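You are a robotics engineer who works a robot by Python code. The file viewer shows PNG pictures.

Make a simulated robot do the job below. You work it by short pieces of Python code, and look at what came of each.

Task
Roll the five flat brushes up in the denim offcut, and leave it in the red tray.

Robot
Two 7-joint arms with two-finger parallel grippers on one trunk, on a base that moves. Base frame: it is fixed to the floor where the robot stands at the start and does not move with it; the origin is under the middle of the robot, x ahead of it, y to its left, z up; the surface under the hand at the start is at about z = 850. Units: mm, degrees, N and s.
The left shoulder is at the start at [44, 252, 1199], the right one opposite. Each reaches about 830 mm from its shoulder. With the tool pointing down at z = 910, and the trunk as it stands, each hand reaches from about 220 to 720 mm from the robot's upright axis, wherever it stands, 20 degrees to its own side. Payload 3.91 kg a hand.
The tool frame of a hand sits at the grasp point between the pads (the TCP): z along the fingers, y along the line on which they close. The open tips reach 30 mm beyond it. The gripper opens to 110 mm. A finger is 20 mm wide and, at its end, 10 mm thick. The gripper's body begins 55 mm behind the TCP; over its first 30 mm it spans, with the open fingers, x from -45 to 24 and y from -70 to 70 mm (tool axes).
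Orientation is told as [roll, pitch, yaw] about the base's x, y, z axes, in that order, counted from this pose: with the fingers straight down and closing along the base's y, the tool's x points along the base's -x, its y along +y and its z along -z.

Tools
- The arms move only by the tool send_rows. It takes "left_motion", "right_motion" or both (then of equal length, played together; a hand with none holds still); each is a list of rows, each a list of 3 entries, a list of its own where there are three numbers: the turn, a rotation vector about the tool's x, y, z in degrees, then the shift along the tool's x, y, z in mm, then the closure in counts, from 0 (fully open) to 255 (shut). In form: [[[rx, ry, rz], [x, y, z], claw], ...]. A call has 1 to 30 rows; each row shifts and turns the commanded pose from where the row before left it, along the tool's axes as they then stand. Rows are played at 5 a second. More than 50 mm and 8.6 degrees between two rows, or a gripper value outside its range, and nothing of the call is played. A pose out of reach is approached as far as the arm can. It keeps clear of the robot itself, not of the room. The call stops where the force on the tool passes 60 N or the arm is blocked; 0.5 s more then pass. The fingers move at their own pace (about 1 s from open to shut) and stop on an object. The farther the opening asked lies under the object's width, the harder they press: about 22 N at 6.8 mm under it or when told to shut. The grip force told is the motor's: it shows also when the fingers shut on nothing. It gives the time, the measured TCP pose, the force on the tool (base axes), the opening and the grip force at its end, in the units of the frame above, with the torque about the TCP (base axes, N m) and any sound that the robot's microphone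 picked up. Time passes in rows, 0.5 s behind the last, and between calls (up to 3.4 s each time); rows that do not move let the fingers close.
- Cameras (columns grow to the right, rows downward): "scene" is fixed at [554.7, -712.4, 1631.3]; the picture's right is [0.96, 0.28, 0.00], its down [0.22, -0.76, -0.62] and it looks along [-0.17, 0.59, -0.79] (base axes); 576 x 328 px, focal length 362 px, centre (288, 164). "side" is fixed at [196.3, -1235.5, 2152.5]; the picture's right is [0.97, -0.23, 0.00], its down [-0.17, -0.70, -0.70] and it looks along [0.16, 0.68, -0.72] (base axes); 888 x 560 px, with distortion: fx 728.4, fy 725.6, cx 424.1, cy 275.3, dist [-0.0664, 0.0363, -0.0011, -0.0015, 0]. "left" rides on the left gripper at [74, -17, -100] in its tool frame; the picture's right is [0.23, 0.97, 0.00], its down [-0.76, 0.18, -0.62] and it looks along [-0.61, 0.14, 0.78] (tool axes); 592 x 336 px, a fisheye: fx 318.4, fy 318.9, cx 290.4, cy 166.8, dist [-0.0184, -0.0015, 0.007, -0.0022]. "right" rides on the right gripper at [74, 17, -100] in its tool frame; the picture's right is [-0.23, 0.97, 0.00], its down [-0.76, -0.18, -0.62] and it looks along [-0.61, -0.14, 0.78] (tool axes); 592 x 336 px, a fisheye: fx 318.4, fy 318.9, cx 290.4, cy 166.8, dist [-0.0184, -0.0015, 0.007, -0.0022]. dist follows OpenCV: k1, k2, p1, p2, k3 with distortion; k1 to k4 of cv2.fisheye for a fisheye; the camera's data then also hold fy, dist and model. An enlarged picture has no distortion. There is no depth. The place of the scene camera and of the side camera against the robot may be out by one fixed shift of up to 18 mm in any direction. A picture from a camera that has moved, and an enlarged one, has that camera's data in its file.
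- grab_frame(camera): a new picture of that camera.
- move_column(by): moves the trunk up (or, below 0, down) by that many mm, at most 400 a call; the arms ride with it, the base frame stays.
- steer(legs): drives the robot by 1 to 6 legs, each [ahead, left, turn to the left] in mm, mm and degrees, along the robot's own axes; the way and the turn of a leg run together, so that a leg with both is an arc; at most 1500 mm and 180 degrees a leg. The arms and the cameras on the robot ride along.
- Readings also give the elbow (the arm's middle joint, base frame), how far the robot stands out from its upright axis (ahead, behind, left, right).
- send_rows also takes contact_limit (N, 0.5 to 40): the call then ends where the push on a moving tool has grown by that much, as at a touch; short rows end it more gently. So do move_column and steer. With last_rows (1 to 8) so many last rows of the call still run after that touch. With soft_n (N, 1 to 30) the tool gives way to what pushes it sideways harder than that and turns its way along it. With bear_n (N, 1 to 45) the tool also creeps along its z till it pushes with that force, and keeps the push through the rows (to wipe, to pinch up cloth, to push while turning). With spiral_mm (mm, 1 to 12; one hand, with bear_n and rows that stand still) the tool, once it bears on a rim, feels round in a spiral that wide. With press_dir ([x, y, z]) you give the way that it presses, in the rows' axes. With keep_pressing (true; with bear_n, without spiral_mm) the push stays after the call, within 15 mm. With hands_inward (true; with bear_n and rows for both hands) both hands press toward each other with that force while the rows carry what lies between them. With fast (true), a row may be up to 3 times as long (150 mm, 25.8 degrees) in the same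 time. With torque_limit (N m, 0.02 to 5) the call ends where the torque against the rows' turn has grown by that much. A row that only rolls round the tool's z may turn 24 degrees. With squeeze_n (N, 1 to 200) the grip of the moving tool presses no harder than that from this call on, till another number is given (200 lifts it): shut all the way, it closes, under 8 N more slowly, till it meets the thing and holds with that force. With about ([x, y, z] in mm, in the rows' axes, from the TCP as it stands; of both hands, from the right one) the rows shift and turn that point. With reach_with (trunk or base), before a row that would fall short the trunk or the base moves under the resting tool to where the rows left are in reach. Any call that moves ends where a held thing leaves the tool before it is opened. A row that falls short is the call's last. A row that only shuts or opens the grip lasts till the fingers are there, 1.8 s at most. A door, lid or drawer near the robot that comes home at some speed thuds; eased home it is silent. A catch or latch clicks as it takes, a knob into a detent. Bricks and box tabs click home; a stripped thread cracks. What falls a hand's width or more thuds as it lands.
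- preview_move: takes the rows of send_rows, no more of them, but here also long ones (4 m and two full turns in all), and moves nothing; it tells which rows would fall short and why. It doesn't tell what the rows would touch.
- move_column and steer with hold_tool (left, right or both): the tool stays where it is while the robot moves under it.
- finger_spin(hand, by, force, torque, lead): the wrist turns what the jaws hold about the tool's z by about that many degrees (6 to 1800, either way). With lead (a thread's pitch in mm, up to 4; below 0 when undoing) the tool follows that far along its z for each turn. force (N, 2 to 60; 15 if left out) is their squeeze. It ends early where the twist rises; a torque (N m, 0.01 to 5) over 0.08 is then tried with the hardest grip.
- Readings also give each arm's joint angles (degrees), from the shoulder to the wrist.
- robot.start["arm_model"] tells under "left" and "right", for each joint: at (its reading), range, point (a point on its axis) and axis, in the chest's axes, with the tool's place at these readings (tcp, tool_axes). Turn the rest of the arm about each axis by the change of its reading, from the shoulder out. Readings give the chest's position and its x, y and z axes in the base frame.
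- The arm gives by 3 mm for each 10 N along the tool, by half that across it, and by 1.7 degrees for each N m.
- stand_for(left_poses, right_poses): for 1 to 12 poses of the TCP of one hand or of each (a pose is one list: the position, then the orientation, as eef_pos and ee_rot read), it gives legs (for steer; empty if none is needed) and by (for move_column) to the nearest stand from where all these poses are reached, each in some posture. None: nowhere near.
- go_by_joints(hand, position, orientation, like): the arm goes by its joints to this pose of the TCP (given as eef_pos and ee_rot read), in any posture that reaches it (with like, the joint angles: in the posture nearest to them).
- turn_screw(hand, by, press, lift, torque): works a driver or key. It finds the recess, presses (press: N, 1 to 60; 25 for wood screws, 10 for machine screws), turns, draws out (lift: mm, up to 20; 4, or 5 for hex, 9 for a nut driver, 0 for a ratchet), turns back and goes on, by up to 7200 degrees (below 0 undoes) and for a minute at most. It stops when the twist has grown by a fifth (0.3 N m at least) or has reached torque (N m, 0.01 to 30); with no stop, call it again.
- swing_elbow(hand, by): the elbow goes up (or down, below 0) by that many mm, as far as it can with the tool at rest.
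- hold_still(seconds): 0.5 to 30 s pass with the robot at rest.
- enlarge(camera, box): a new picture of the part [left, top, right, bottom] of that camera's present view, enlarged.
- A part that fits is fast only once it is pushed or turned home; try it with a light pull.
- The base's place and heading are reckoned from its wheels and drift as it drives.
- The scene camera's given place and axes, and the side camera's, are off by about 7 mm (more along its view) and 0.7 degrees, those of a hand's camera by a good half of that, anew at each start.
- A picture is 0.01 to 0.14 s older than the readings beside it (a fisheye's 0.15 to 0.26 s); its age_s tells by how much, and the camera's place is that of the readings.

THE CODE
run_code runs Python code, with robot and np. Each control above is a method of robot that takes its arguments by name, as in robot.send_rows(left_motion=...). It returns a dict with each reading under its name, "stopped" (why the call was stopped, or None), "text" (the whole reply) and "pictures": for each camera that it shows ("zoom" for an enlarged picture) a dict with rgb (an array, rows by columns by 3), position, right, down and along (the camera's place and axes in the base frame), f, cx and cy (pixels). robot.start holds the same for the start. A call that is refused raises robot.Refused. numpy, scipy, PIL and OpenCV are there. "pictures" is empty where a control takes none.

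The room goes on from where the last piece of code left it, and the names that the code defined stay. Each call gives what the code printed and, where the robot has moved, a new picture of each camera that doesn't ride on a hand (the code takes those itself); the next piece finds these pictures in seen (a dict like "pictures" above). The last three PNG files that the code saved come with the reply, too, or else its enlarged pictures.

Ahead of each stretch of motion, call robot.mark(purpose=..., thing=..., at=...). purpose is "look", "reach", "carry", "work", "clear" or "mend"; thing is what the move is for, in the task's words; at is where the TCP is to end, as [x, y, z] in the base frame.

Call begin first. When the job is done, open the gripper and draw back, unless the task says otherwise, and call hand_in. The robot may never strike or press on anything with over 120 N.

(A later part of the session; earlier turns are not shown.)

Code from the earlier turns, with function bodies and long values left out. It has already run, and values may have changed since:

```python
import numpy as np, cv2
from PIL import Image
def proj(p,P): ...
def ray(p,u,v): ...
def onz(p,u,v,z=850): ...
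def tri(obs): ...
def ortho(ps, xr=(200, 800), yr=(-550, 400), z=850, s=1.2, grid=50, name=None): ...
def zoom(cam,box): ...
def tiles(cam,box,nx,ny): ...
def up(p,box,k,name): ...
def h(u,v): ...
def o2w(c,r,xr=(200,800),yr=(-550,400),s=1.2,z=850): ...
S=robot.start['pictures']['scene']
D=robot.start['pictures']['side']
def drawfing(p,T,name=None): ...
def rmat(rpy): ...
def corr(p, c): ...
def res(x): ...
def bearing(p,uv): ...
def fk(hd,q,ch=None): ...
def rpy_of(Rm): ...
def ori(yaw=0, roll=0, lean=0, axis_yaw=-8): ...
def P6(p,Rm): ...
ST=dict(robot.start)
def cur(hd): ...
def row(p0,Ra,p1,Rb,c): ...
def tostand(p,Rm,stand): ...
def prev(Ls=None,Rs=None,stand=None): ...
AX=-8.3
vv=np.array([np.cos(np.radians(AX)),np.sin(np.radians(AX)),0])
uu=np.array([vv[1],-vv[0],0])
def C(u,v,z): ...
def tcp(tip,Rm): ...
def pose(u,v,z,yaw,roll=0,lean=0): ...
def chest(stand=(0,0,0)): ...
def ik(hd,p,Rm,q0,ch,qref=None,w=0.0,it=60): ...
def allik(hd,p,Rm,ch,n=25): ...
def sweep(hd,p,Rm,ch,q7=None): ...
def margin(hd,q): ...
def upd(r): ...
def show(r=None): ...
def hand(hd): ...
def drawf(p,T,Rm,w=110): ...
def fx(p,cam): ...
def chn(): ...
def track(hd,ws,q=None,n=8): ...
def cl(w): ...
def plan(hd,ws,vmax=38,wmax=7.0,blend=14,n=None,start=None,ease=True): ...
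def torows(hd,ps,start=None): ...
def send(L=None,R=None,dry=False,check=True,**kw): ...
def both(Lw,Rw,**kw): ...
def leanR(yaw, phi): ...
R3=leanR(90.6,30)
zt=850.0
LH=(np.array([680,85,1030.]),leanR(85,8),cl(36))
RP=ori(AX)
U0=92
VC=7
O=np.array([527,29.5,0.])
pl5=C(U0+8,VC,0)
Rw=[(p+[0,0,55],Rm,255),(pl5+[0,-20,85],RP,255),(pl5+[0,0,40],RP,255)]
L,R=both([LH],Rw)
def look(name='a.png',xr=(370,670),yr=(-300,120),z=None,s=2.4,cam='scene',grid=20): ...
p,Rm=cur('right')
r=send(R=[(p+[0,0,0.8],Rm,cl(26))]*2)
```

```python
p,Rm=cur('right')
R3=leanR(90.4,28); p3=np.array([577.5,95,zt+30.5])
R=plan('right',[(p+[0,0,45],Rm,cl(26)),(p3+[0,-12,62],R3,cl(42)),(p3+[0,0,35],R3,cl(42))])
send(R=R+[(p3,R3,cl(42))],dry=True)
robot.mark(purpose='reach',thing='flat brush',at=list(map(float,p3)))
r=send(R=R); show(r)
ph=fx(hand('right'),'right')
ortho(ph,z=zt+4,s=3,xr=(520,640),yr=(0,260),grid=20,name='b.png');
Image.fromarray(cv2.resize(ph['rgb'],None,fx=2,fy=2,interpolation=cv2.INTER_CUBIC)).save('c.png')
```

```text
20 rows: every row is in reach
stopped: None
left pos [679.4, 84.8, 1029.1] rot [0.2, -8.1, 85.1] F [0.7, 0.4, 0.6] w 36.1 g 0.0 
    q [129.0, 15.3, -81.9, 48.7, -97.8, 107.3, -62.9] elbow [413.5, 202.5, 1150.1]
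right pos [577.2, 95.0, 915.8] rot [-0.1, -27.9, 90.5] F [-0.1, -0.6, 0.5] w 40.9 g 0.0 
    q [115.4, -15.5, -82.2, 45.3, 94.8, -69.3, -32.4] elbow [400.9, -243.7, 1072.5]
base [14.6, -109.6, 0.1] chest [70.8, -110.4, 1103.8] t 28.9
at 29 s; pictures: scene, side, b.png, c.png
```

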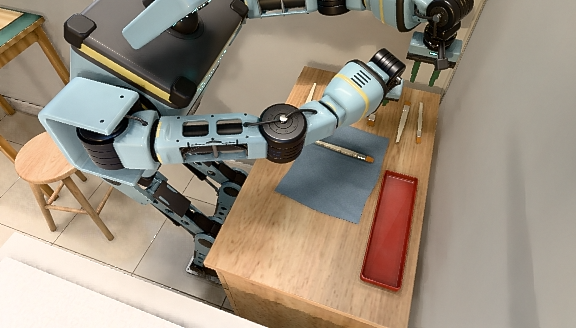

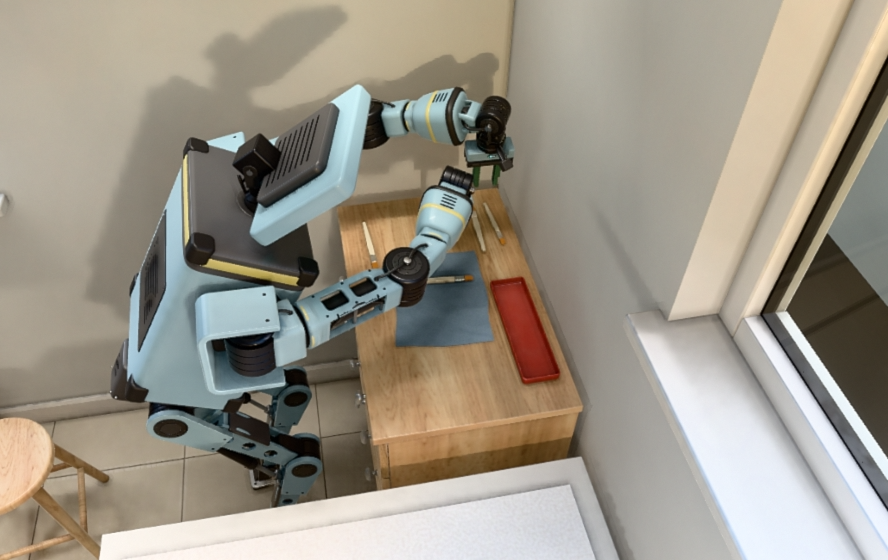

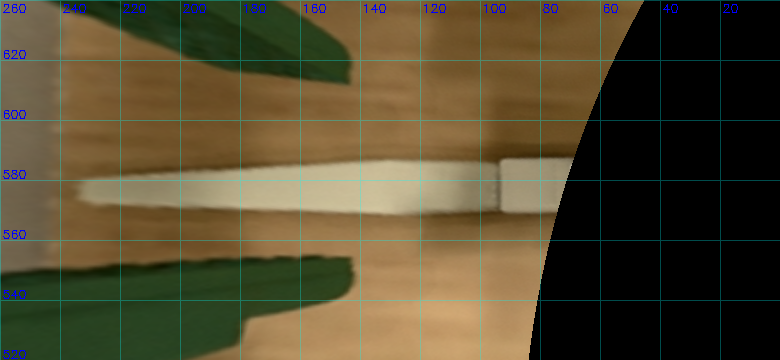

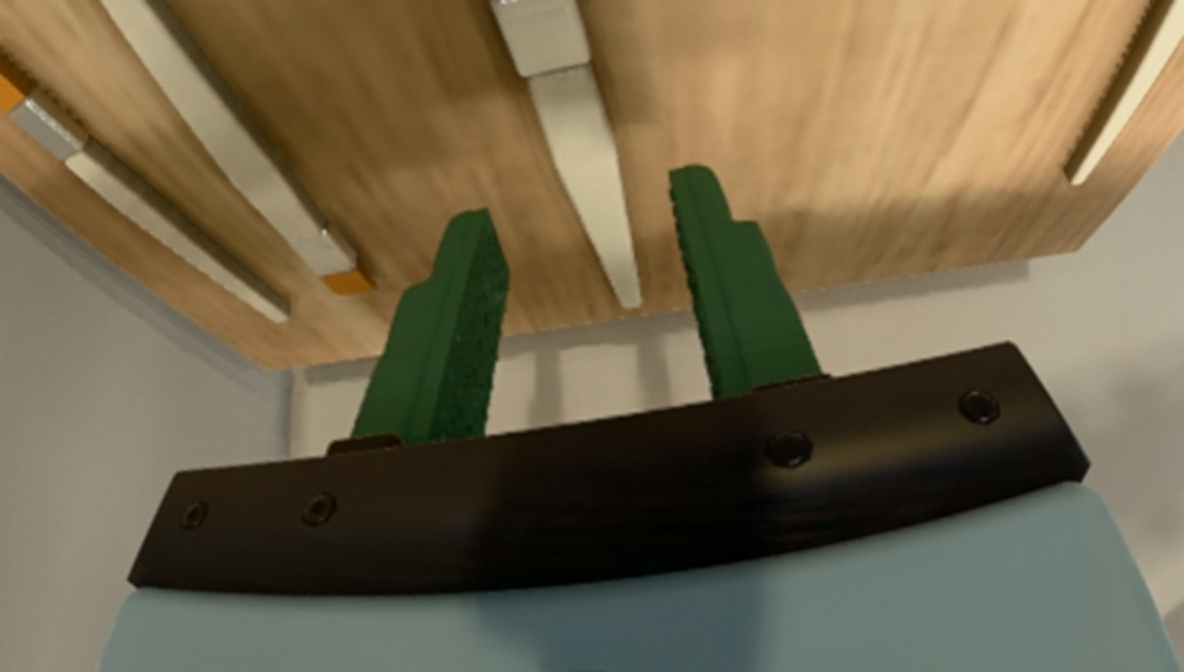

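```python
def touchgrip(hd,pt,Rm,w,deep=5):
    c=cl(w); k='L' if hd=='left' else 'R'
    r=send(**{k:plan(hd,[(pt+[0,0,7],Rm,c)],vmax=20)}); 
    p,_=cur(hd); n=int((p[2]-pt[2]+deep)/1.8)+1
    r=send(**{k:[(np.r_[pt[:2],p[2]-1.8*(i+1)],Rm,c) for i in range(n)]},contact_limit=2.5)
    print('touch:',r['stopped'],ST[hd+'_eef_pos'],ST[hd+'_force'])
    if r['stopped'] is None: return r
    p,Rc=cur(hd)
    r=send(**{k:[(p,Rc,255)]}); show(r); return r
R3=leanR(90.7,28); p3=np.array([578,95,zt+31])
touchgrip('right',p3,R3,42)
G3=cur('right')
Image.fromarray(cv2.resize(hand('right')['rgb'],None,fx=2,fy=2,interpolation=cv2.INTER_CUBIC)).save('c.png')
look('a.png',xr=(400,660),yr=(-200,80),s=3);
```

```text
touch: stopped in row 6 (right hand): the force on the tool changed by as much as was asked; the commanded pose now lies on the row's line, as far along as the tool got [577.9, 94.5, 881.6] [-1.0, 0.5, -0.9]
stopped: None
left pos [679.4, 85.1, 1029.0] rot [0.2, -8.1, 85.1] F [-0.1, 0.3, -0.3] w 36.1 g 0.1 
    q [129.0, 15.3, -81.9, 48.7, -97.8, 107.3, -62.9] elbow [413.5, 202.5, 1150.1]
right pos [578.6, 93.6, 882.2] rot [0.1, -28.1, 90.9] F [0.0, 0.3, -0.2] w 15.8 g 21.7 
    q [111.7, -15.7, -82.7, 44.1, 93.1, -67.0, -34.9] elbow [398.6, -242.3, 1049.0]
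base [14.6, -109.6, 0.1] chest [70.8, -110.3, 1103.8] t 32.0
at 32 s; pictures: scene, side, c.png, a.png
```

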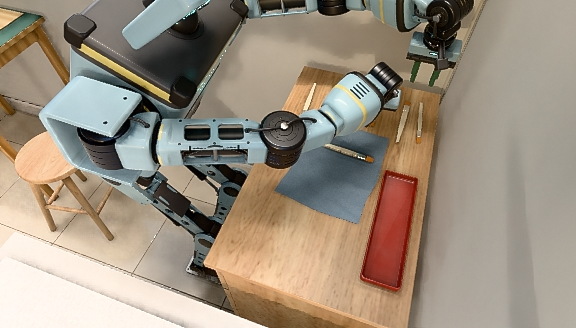

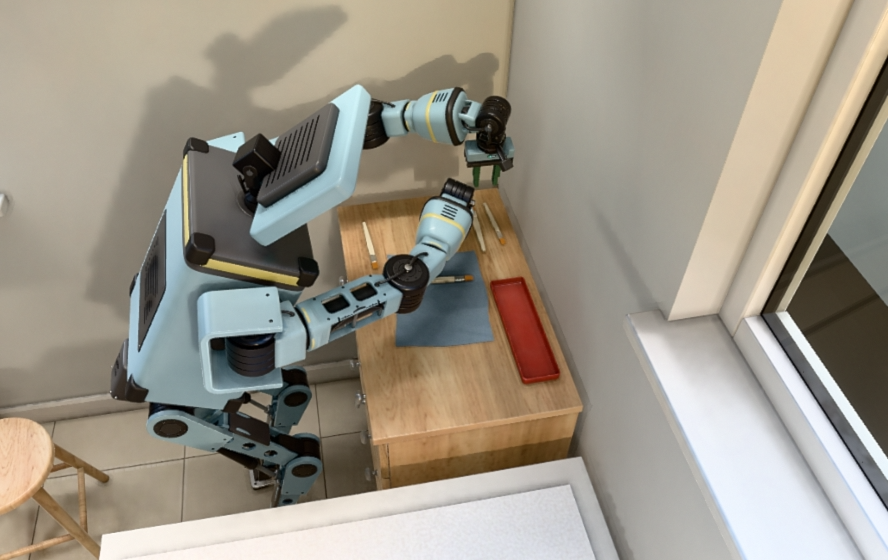

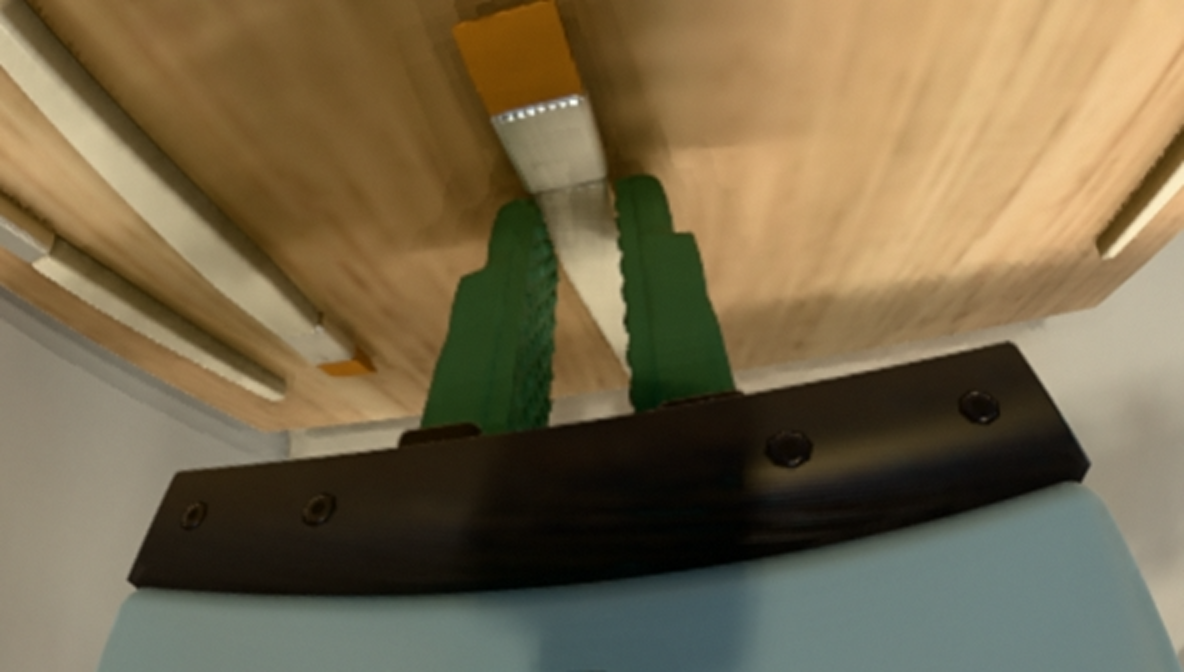

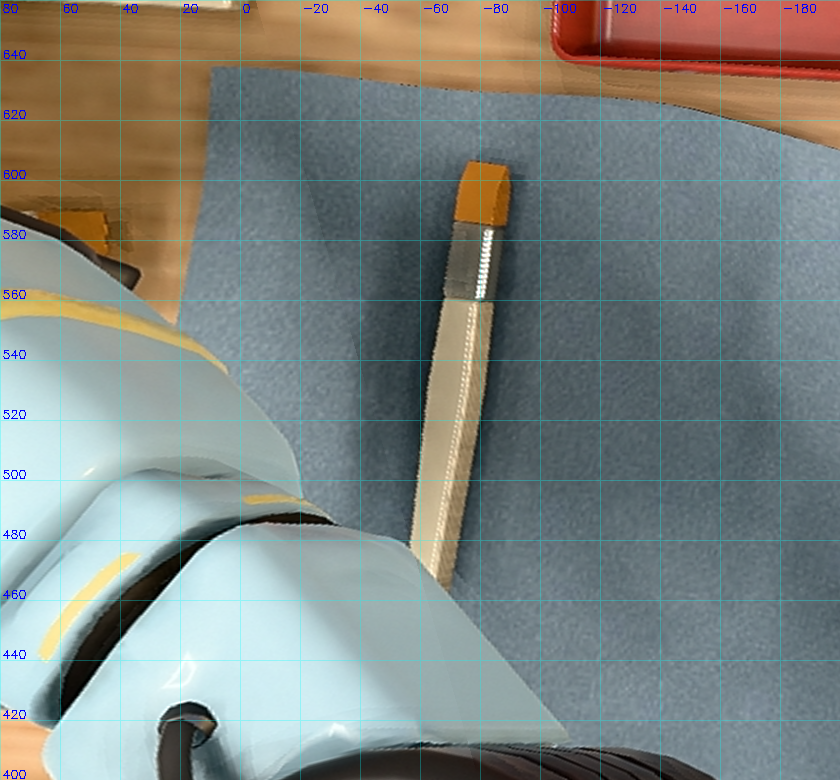

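```python
p,Rm=cur('right')
RP3=leanR(AX,28); q3=C(83,-37.5,40)
R=plan('right',[(p+[0,0,42],Rm,255),(q3+[5,8,34],RP3,255),(q3+[0,0,3],RP3,255)])
robot.mark(purpose='carry',thing='flat brush',at=list(map(float,q3)))
r=send(R=R); show(r)
ph=fx(hand('right'),'right')
Image.fromarray(cv2.resize(ph['rgb'],None,fx=2,fy=2,interpolation=cv2.INTER_CUBIC)).save('c.png')
look('a.png',xr=(400,660),yr=(-200,80),s=3);
def uvz(p): d=np.asarray(p)-O; return np.array([d@uu,d@vv,p[2]-zt])
print(uvz(cur('right')[0]))
```

```text
stopped: None
left pos [679.4, 85.0, 1029.1] rot [0.2, -8.1, 85.1] F [-0.6, -0.3, -0.4] w 36.1 g 0.1 
    q [129.1, 15.3, -81.9, 48.7, -97.8, 107.3, -62.9] elbow [413.5, 202.5, 1150.1]
right pos [477.0, -45.8, 893.5] rot [-0.4, -28.0, -8.1] F [-0.9, -0.4, 0.0] w 15.8 g 22.3 
    q [119.8, 0.8, -95.0, 102.3, 62.4, -95.2, 109.8] elbow [420.1, -336.6, 1089.8]
base [14.6, -109.6, 0.1] chest [71.1, -111.0, 1103.2] t 36.3
[ 81.7 -38.6  43.5]
at 36 s; pictures: scene, side, c.png, a.png
```

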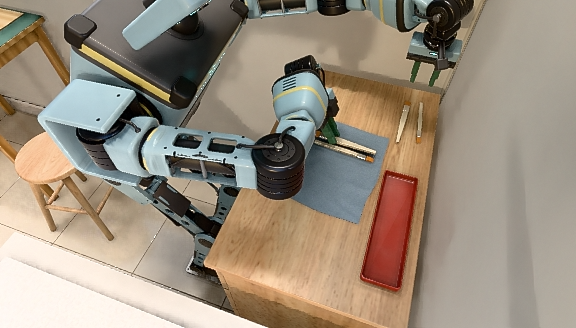

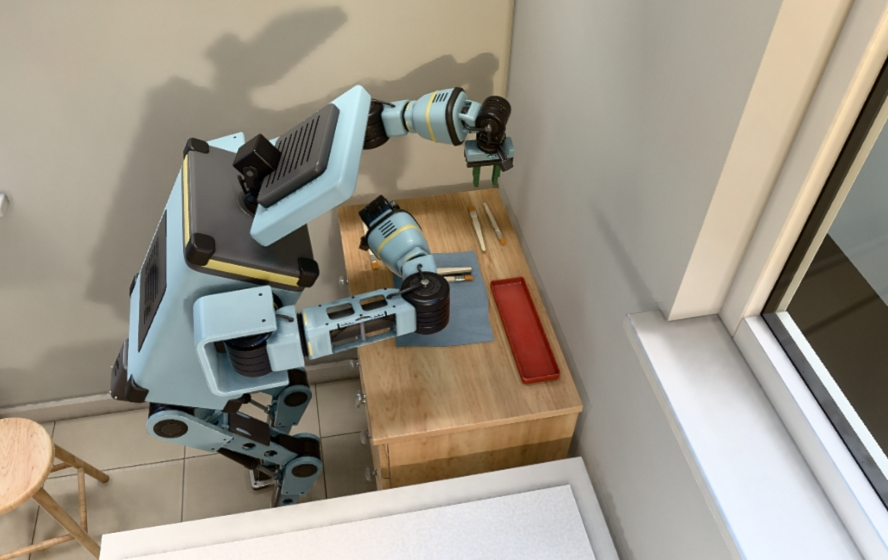

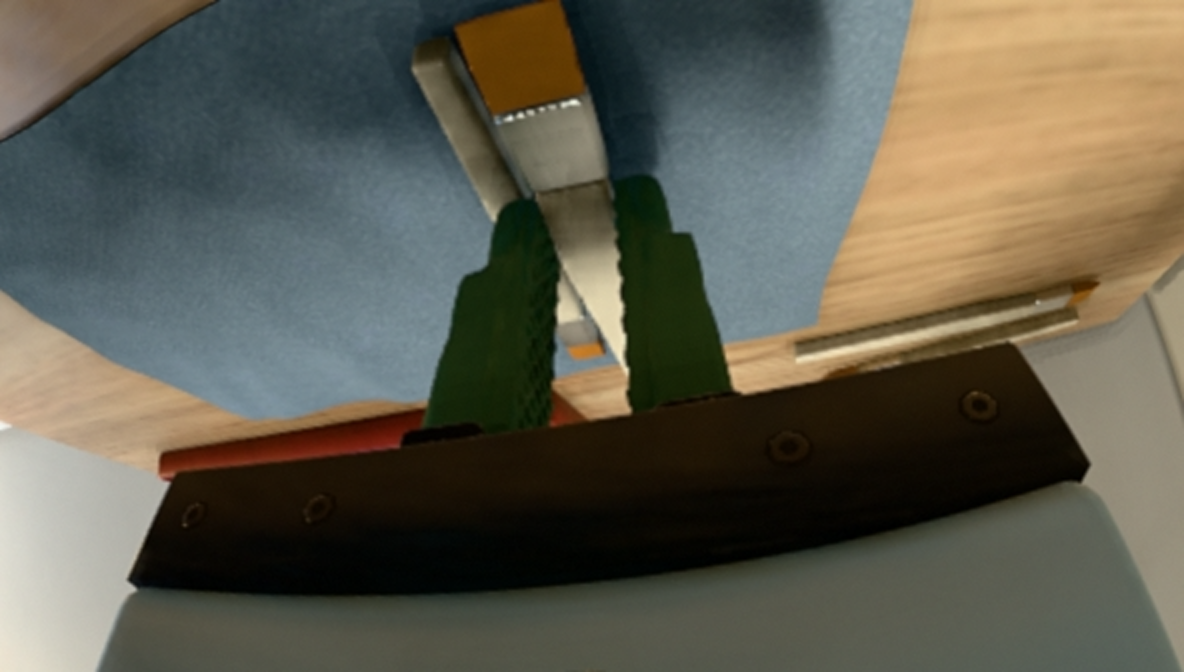

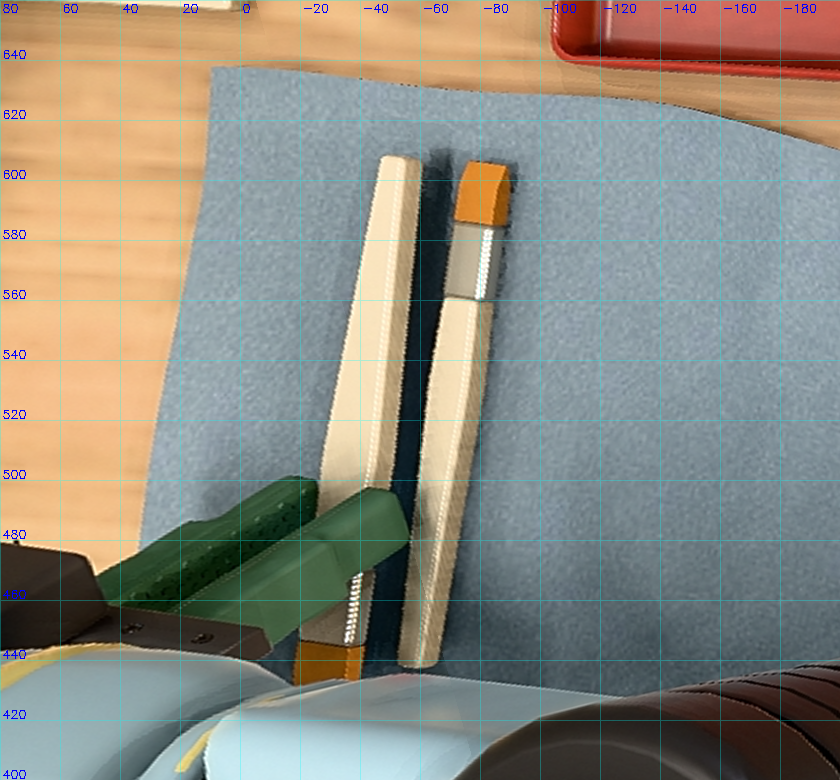

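```python
q3=C(83,-34.5,40)
r=send(R=[(q3+[0,0,1.5],RP3,255),(q3,RP3,255),(q3,RP3,cl(27)),(q3,RP3,cl(27))]); show(r)
p,Rm=cur('right')
R4=leanR(89.5,22); p4=np.array([380.5,75,zt+31.5])
robot.mark(purpose='reach',thing='flat brush',at=list(map(float,p4)))
R=plan('right',[(p+[0,0,30],Rm,cl(27)),(p4+[10,-12,52],R4,cl(40)),(p4+[0,0,32],R4,cl(40))])
r=send(R=R); show(r)
ph=fx(hand('right'),'right')
ortho(ph,z=zt+4,s=3,xr=(330,440),yr=(0,220),grid=20,name='b.png');
look('a.png',xr=(400,660),yr=(-200,80),s=3);
```

```text
stopped: None
left pos [679.2, 85.2, 1029.1] rot [0.2, -8.1, 85.1] F [-0.9, -0.7, 0.0] w 36.1 g 0.0 
    q [129.1, 15.3, -81.9, 48.7, -97.8, 107.3, -62.9] elbow [413.5, 202.5, 1150.1]
right pos [480.6, -48.1, 890.4] rot [0.4, -28.3, -8.5] F [-0.6, 0.7, 3.8] w 26.4 g 0.1 
    q [119.4, 1.7, -95.2, 102.8, 61.3, -94.3, 109.8] elbow [421.2, -344.5, 1085.8]
base [14.6, -109.6, 0.1] chest [70.8, -110.9, 1103.2] t 37.4
stopped: None
left pos [679.4, 85.0, 1029.0] rot [0.2, -8.1, 85.1] F [0.0, 1.0, 0.4] w 36.1 g 0.1 
    q [128.7, 15.3, -82.0, 48.7, -97.8, 107.1, -62.8] elbow [416.3, 200.7, 1148.6]
right pos [381.1, 75.1, 912.2] rot [0.0, -22.2, 89.4] F [0.1, 0.2, -0.2] w 40.0 g 0.1 
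    q [118.2, -5.2, -89.7, 97.2, 83.0, -69.2, 14.1] elbow [415.9, -303.0, 1085.7]
base [14.6, -109.6, 0.1] chest [69.8, -110.3, 1106.1] t 41.4
at 41 s; pictures: scene, side, b.png, a.png
```

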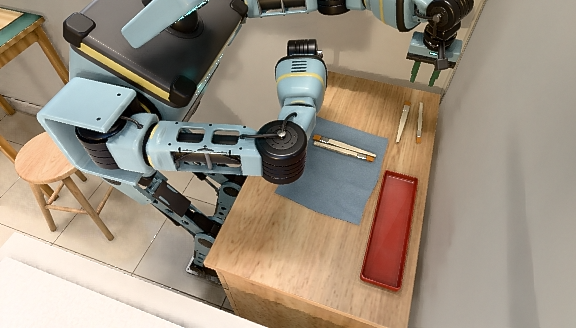

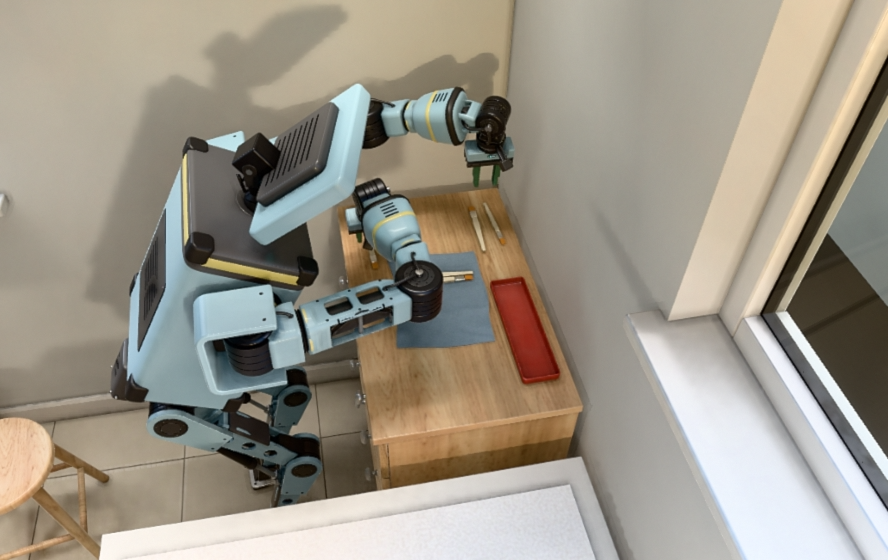

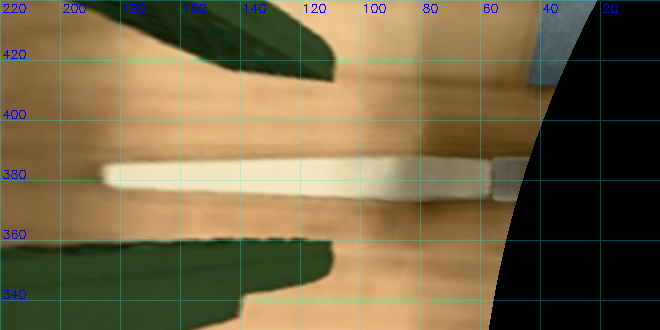

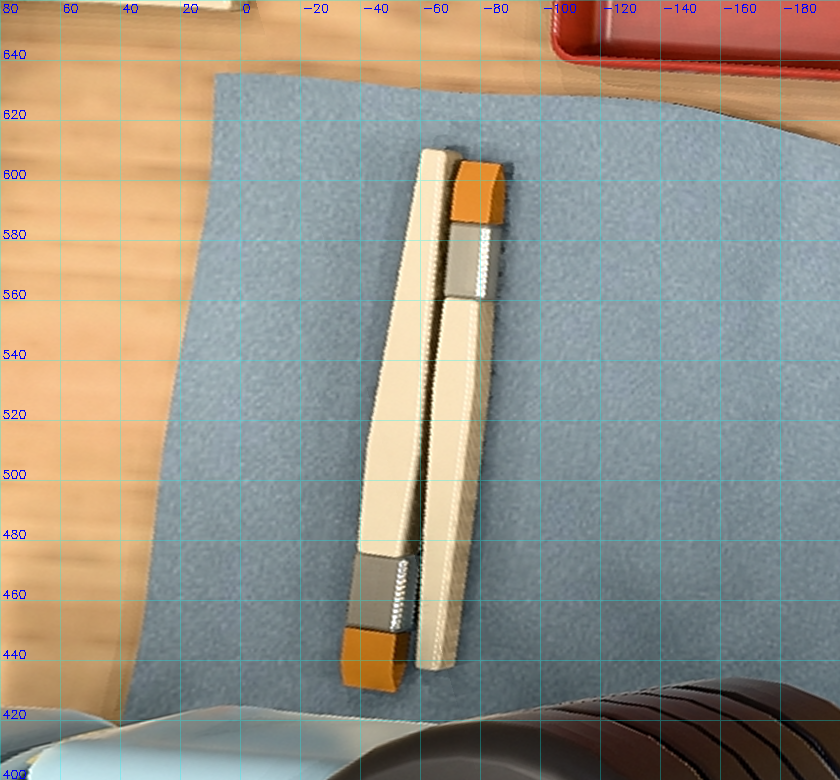

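```python
p4=np.array([380.5,75,zt+31.7])
touchgrip('right',p4,R4,40)
G4=cur('right')
look('a.png',xr=(380,660),yr=(-300,80),s=2.8,z=zt+9);
```

```text
touch: stopped in row 6 (right hand): the force on the tool changed by as much as was asked; the commanded pose now lies on the row's line, as far along as the tool got [380.8, 74.3, 881.1] [-0.4, 0.0, 0.1]
stopped: None
left pos [679.4, 85.0, 1029.1] rot [0.2, -8.1, 85.1] F [-0.2, 0.7, -0.4] w 36.1 g 0.1 
    q [128.7, 15.3, -82.0, 48.7, -97.8, 107.1, -62.8] elbow [416.3, 200.7, 1148.6]
right pos [380.7, 74.4, 881.0] rot [0.3, -21.6, 89.7] F [0.7, -0.1, -0.5] w 14.0 g 21.8 
    q [115.3, -5.5, -92.2, 96.1, 80.7, -67.6, 12.9] elbow [414.8, -302.1, 1066.5]
base [14.6, -109.6, 0.1] chest [69.7, -110.3, 1106.1] t 44.7
at 45 s; pictures: scene, side, a.png
```

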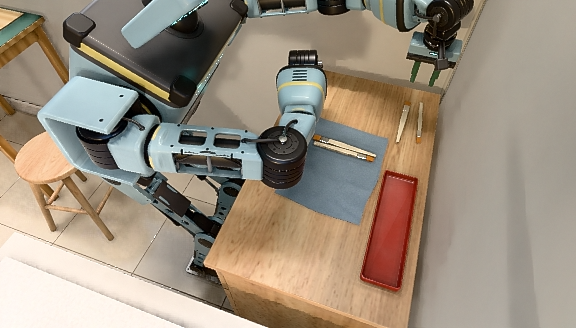

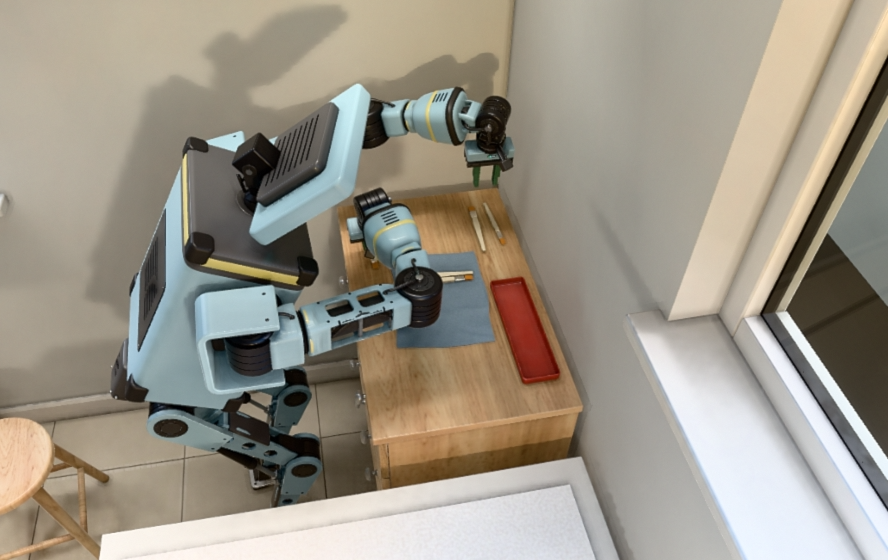

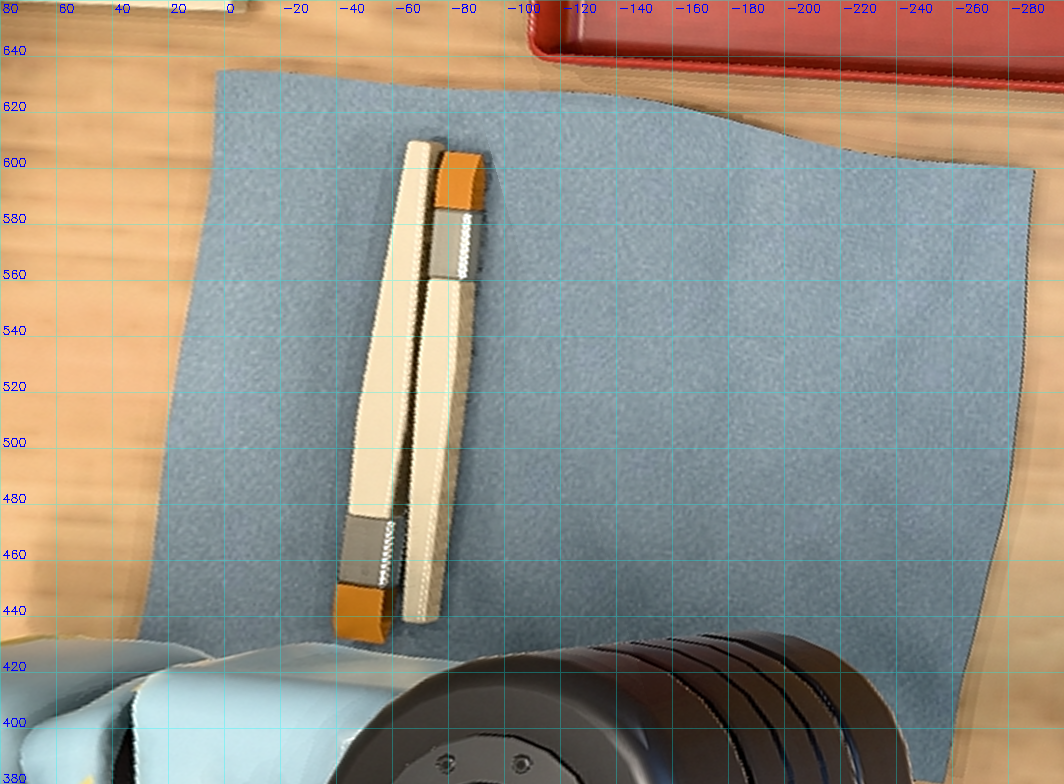

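```python
p,Rm=cur('right')
RP4=leanR(-6,21.6); q4=np.array([500.5,-70.9,892.5])
R=plan('right',[(p+[0,0,42],Rm,255),(q4+[-8,10,34],RP4,255),(q4+[0,0,4],RP4,255)])
robot.mark(purpose='carry',thing='flat brush',at=list(map(float,q4)))
r=send(R=R); show(r)
ph=fx(hand('right'),'right')
Image.fromarray(cv2.resize(ph['rgb'],None,fx=2,fy=2,interpolation=cv2.INTER_CUBIC)).save('c.png')
look('a.png',xr=(400,660),yr=(-200,80),s=3,z=zt+22);
```

```text
stopped: None
left pos [679.4, 85.0, 1029.1] rot [0.2, -8.1, 85.1] F [-0.5, 1.0, -0.3] w 36.1 g 0.0 
    q [128.7, 15.3, -82.0, 48.7, -97.8, 107.1, -62.8] elbow [416.3, 200.7, 1148.6]
right pos [498.8, -71.8, 896.0] rot [-0.4, -21.6, -6.0] F [0.2, 0.6, 0.4] w 14.0 g 22.2 
    q [119.8, 6.6, -93.7, 100.8, 67.7, -90.7, 100.9] elbow [420.6, -370.1, 1091.9]
base [14.6, -109.6, 0.1] chest [69.8, -110.4, 1106.2] t 48.7
at 49 s; pictures: scene, side, c.png, a.png
```

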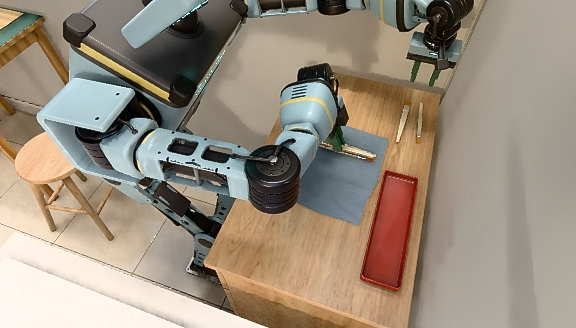

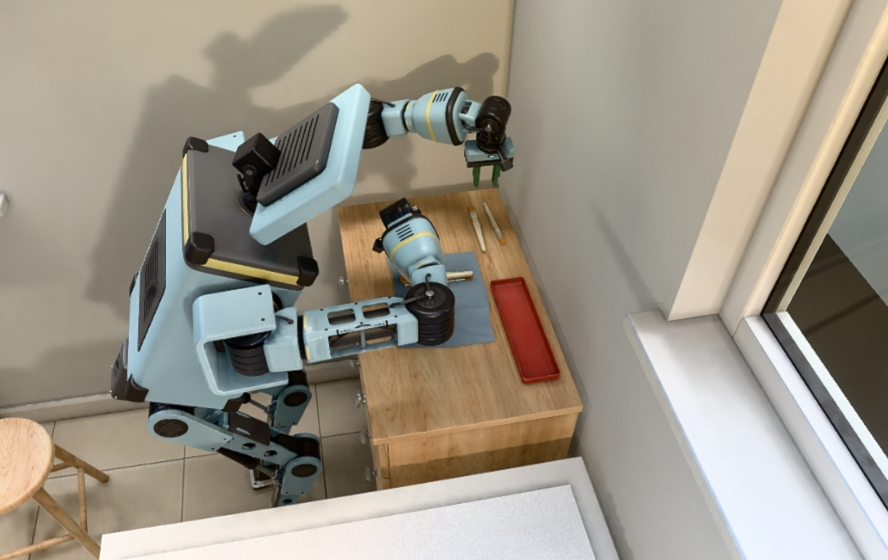

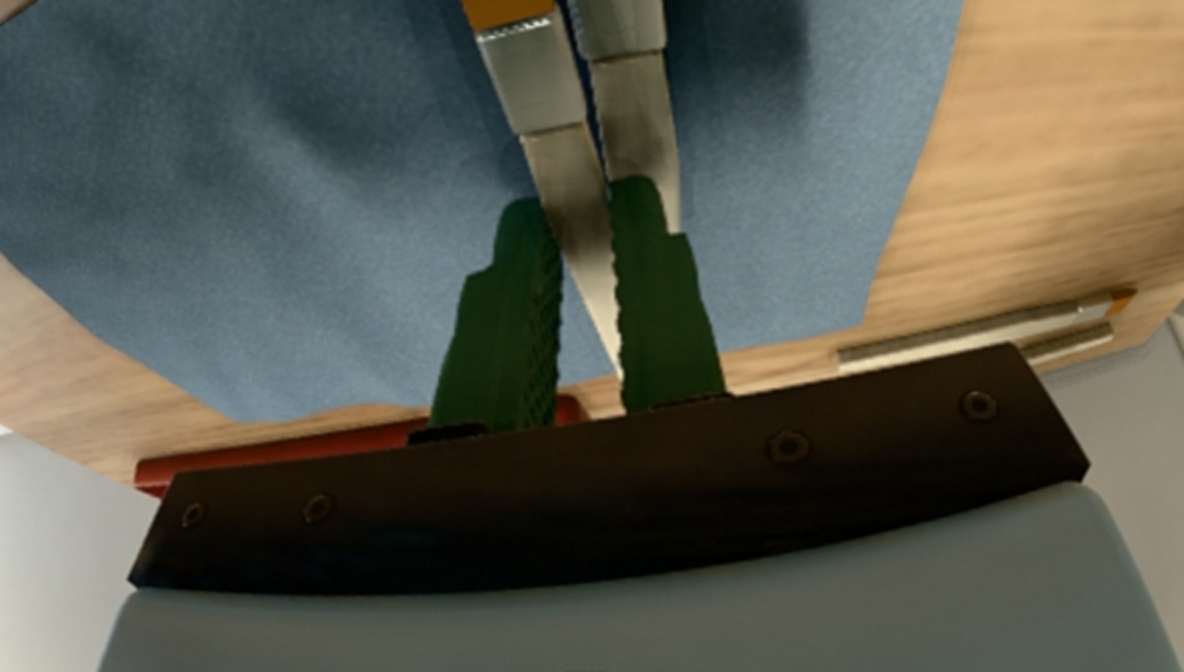

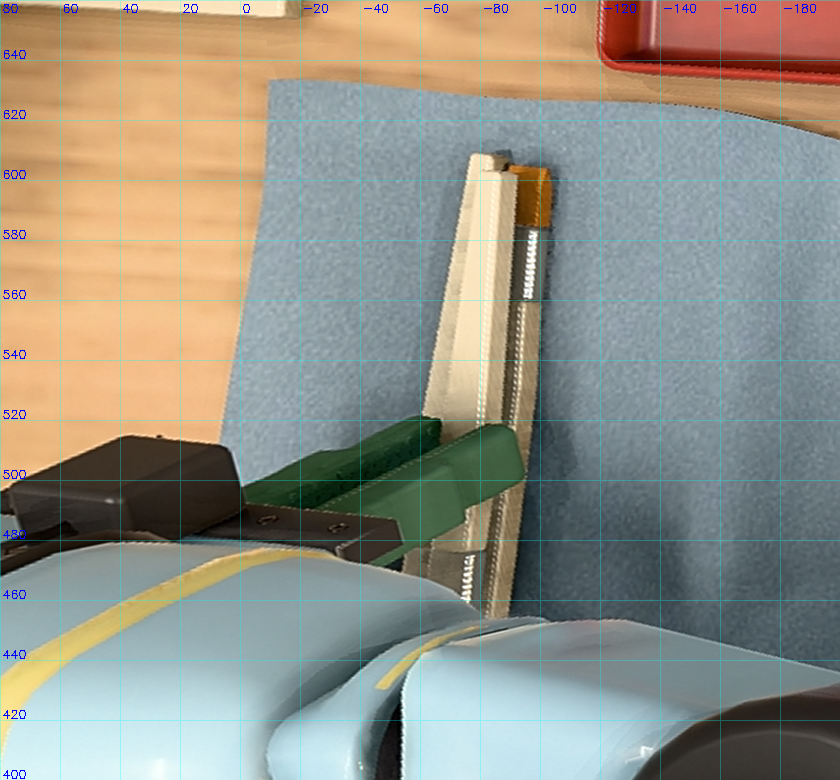

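```python
q4=np.array([502,-71.3,892.4])
r=send(R=[(q4+[0,0,1.5],RP4,255),(q4,RP4,255),(q4,RP4,cl(24)),(q4+[0,0,0.5],RP4,cl(24))]); show(r)
p,Rm=cur('right')
R2=leanR(84.7,12); p2=np.array([667.5,85,zt+31.5])
RW=(np.array([415,-205,945.]),leanR(-7,10),cl(40))
L,R=both([(p2+[0,0,32],R2,cl(36))],[(p+[0,0,40],Rm,cl(24)),RW])
robot.mark(purpose='reach',thing='flat brush',at=list(map(float,p2)))
r=send(L,R); show(r); print(ST['stands out'])
ph=fx(hand('left'),'left')
ortho(ph,z=zt+6,s=3,xr=(620,780),yr=(-10,220),grid=20,name='b.png');
look('a.png',xr=(400,660),yr=(-200,80),s=3,z=zt+17);
```

```text
stopped: None
left pos [679.4, 85.0, 1029.1] rot [0.2, -8.1, 85.1] F [0.0, 1.0, 0.1] w 36.1 g 0.0 
    q [128.7, 15.3, -82.0, 48.7, -97.8, 107.1, -62.8] elbow [416.3, 200.7, 1148.6]
right pos [501.8, -69.8, 891.5] rot [0.4, -22.0, -6.2] F [-0.1, 0.0, -0.5] w 24.0 g 0.1 
    q [119.3, 6.6, -93.8, 100.3, 66.9, -89.9, 100.7] elbow [421.4, -371.0, 1088.2]
base [14.6, -109.6, 0.1] chest [69.7, -110.3, 1106.2] t 49.8
stopped: None
left pos [669.4, 87.7, 916.7] rot [-0.1, -11.8, 85.0] F [-0.5, -0.6, 0.1] w 36.1 g 0.1 
    q [118.4, 19.5, -86.2, 60.1, -102.6, 98.8, -55.6] elbow [411.9, 224.6, 1092.7]
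right pos [415.9, -206.3, 946.6] rot [-0.2, -9.9, -6.8] F [0.5, 0.0, 1.0] w 39.5 g 0.0 
    q [122.3, 31.3, -85.3, 127.4, 85.5, -95.7, 102.3] elbow [388.8, -514.1, 1111.9]
base [14.6, -109.6, 0.1] chest [70.7, -111.9, 1108.3] t 52.0
[709.0, 303.0, 405.0, 462.0]
at 52 s; pictures: scene, side, b.png, a.png
```

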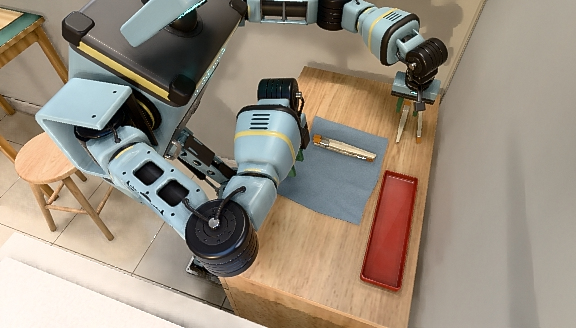

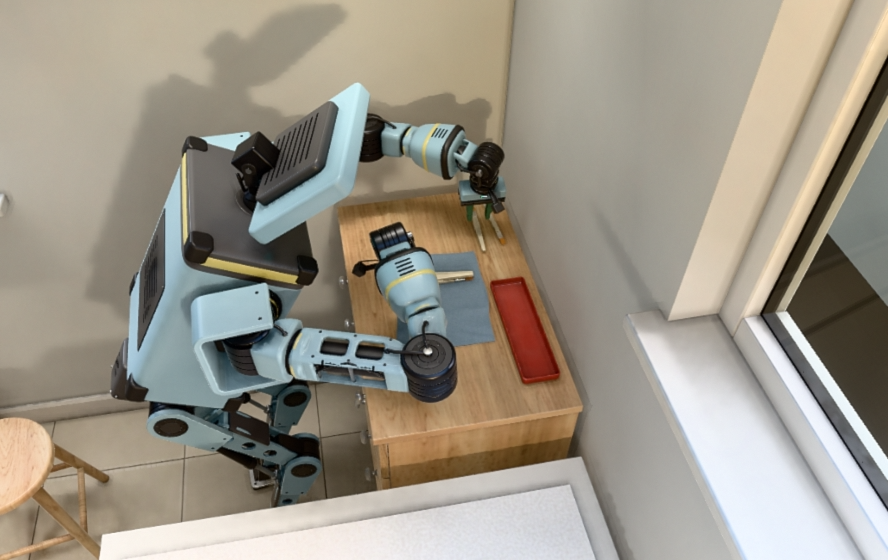

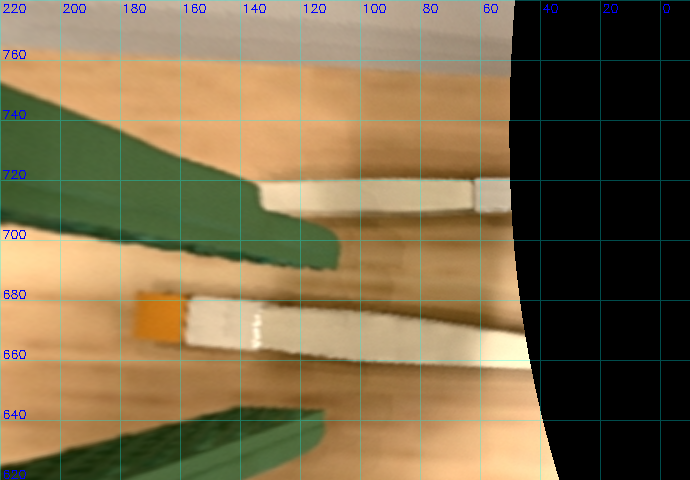

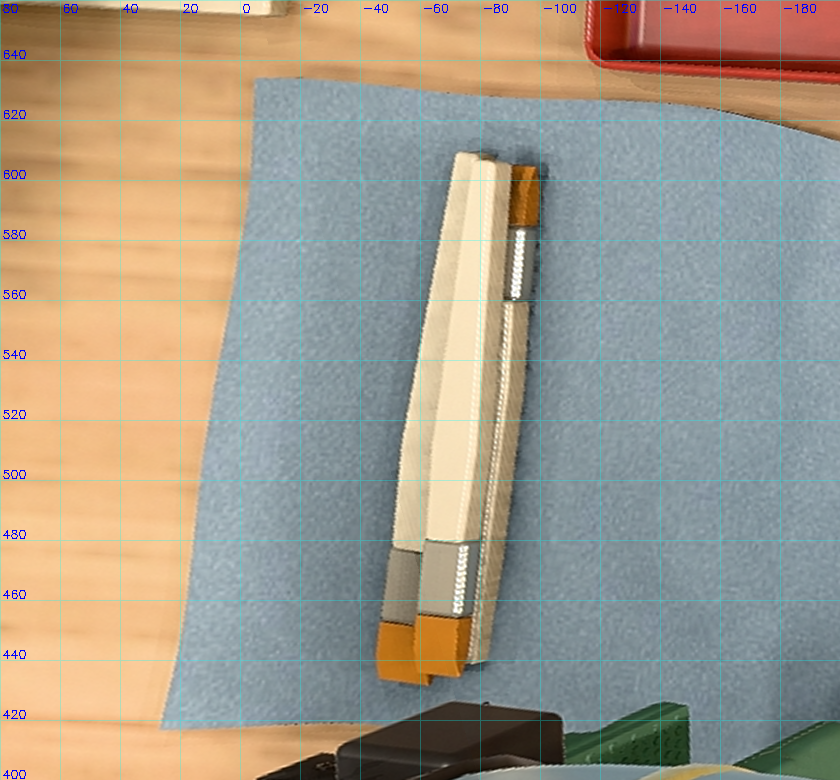

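```python
p2=np.array([667.3,85,882.5])
r=send(L=plan('left',[(p2+[0,0,5],R2,cl(34))],vmax=20)); print(ST['left_eef_pos'])
p,_=cur('left')
r=send(L=[(p+(p2-p)*s,R2,cl(34)) for s in (0.5,1)],contact_limit=2.5); show(r)
Image.fromarray(cv2.resize(hand('left')['rgb'],None,fx=2,fy=2,interpolation=cv2.INTER_CUBIC)).save('c.png')
```

```text
[665.6, 83.7, 884.7]
stopped: None
left pos [668.0, 84.7, 883.6] rot [0.0, -12.0, 84.9] F [-0.1, 0.6, 0.3] w 34.9 g 0.1 
    q [115.7, 19.1, -87.2, 59.6, -103.9, 96.2, -55.1] elbow [411.9, 220.0, 1076.3]
right pos [416.1, -206.1, 946.7] rot [-0.2, -9.9, -6.8] F [-0.2, -1.0, -1.0] w 39.5 g 0.0 
    q [122.3, 31.3, -85.3, 127.4, 85.5, -95.7, 102.3] elbow [388.8, -514.1, 1111.9]
base [14.6, -109.6, 0.1] chest [70.7, -112.0, 1108.3] t 53.7
at 54 s; pictures: scene, side, c.png
```

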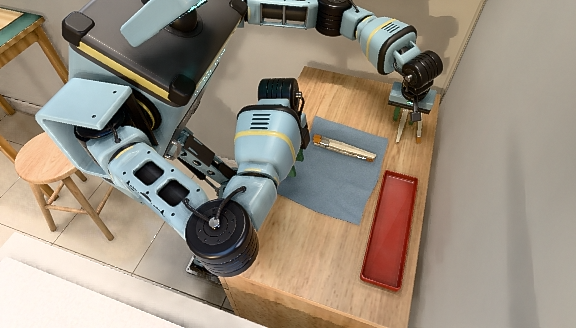

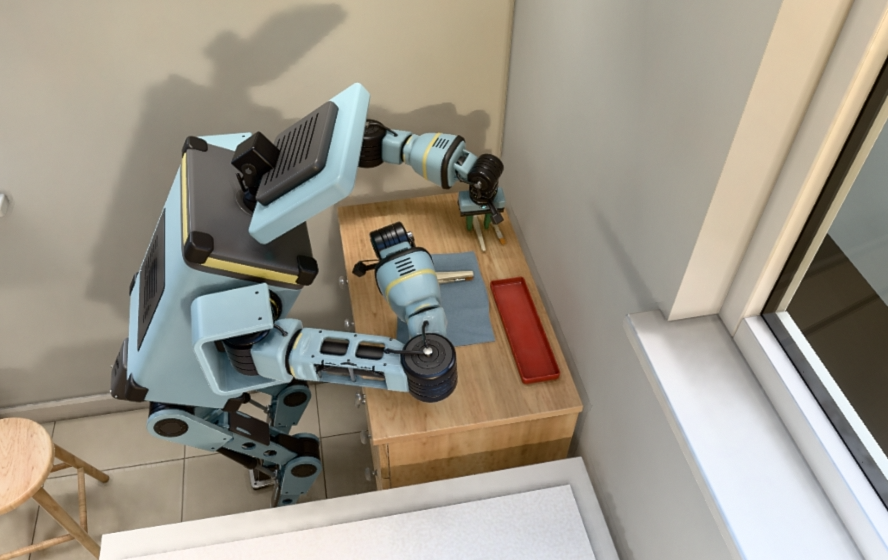

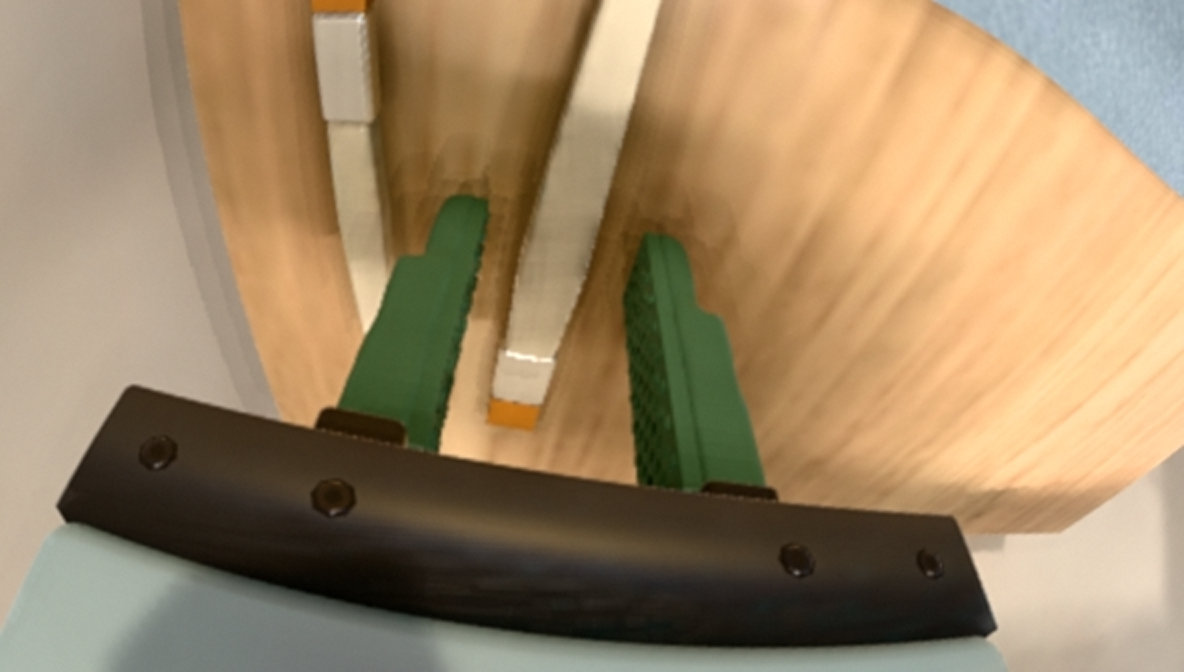

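```python
p,Rm=cur('left')
r=send(L=[(p,Rm,255)]); print(ST['left_width'],ST['left_grasp_force'])
p,Rm=cur('left'); G2=(p,Rm)
assert ST['left_width']>12
RP2=leanR(180-7.5,12); q2=np.array([523.5,-55.7,900.5])
L=plan('left',[(p+[0,0,48],Rm,255),(q2+[12,10,36],RP2,255),(q2+[0,0,6],RP2,255)])
robot.mark(purpose='carry',thing='flat brush',at=list(map(float,q2)))
r=send(L=L); show(r)
ph=fx(hand('left'),'left')
Image.fromarray(cv2.resize(ph['rgb'],None,fx=2,fy=2,interpolation=cv2.INTER_CUBIC)).save('c.png')
look('a.png',xr=(400,660),yr=(-200,80),s=3,z=zt+30);
```

```text
15.3 21.6
stopped: None
left pos [519.8, -55.5, 906.4] rot [-0.3, -11.8, 172.2] F [-0.3, -0.6, -0.9] w 15.3 g 22.5 
    q [121.0, 17.3, -90.8, 85.3, -79.2, 95.5, 60.6] elbow [416.0, 212.3, 1094.0]
right pos [416.0, -206.1, 946.7] rot [-0.2, -9.9, -6.8] F [0.0, -0.3, 0.2] w 39.5 g 0.0 
    q [123.2, 31.2, -84.6, 127.4, 86.4, -96.3, 102.4] elbow [388.4, -512.0, 1111.9]
base [14.6, -109.6, 0.1] chest [70.8, -110.9, 1102.4] t 58.4
at 58 s; pictures: scene, side, c.png, a.png
```

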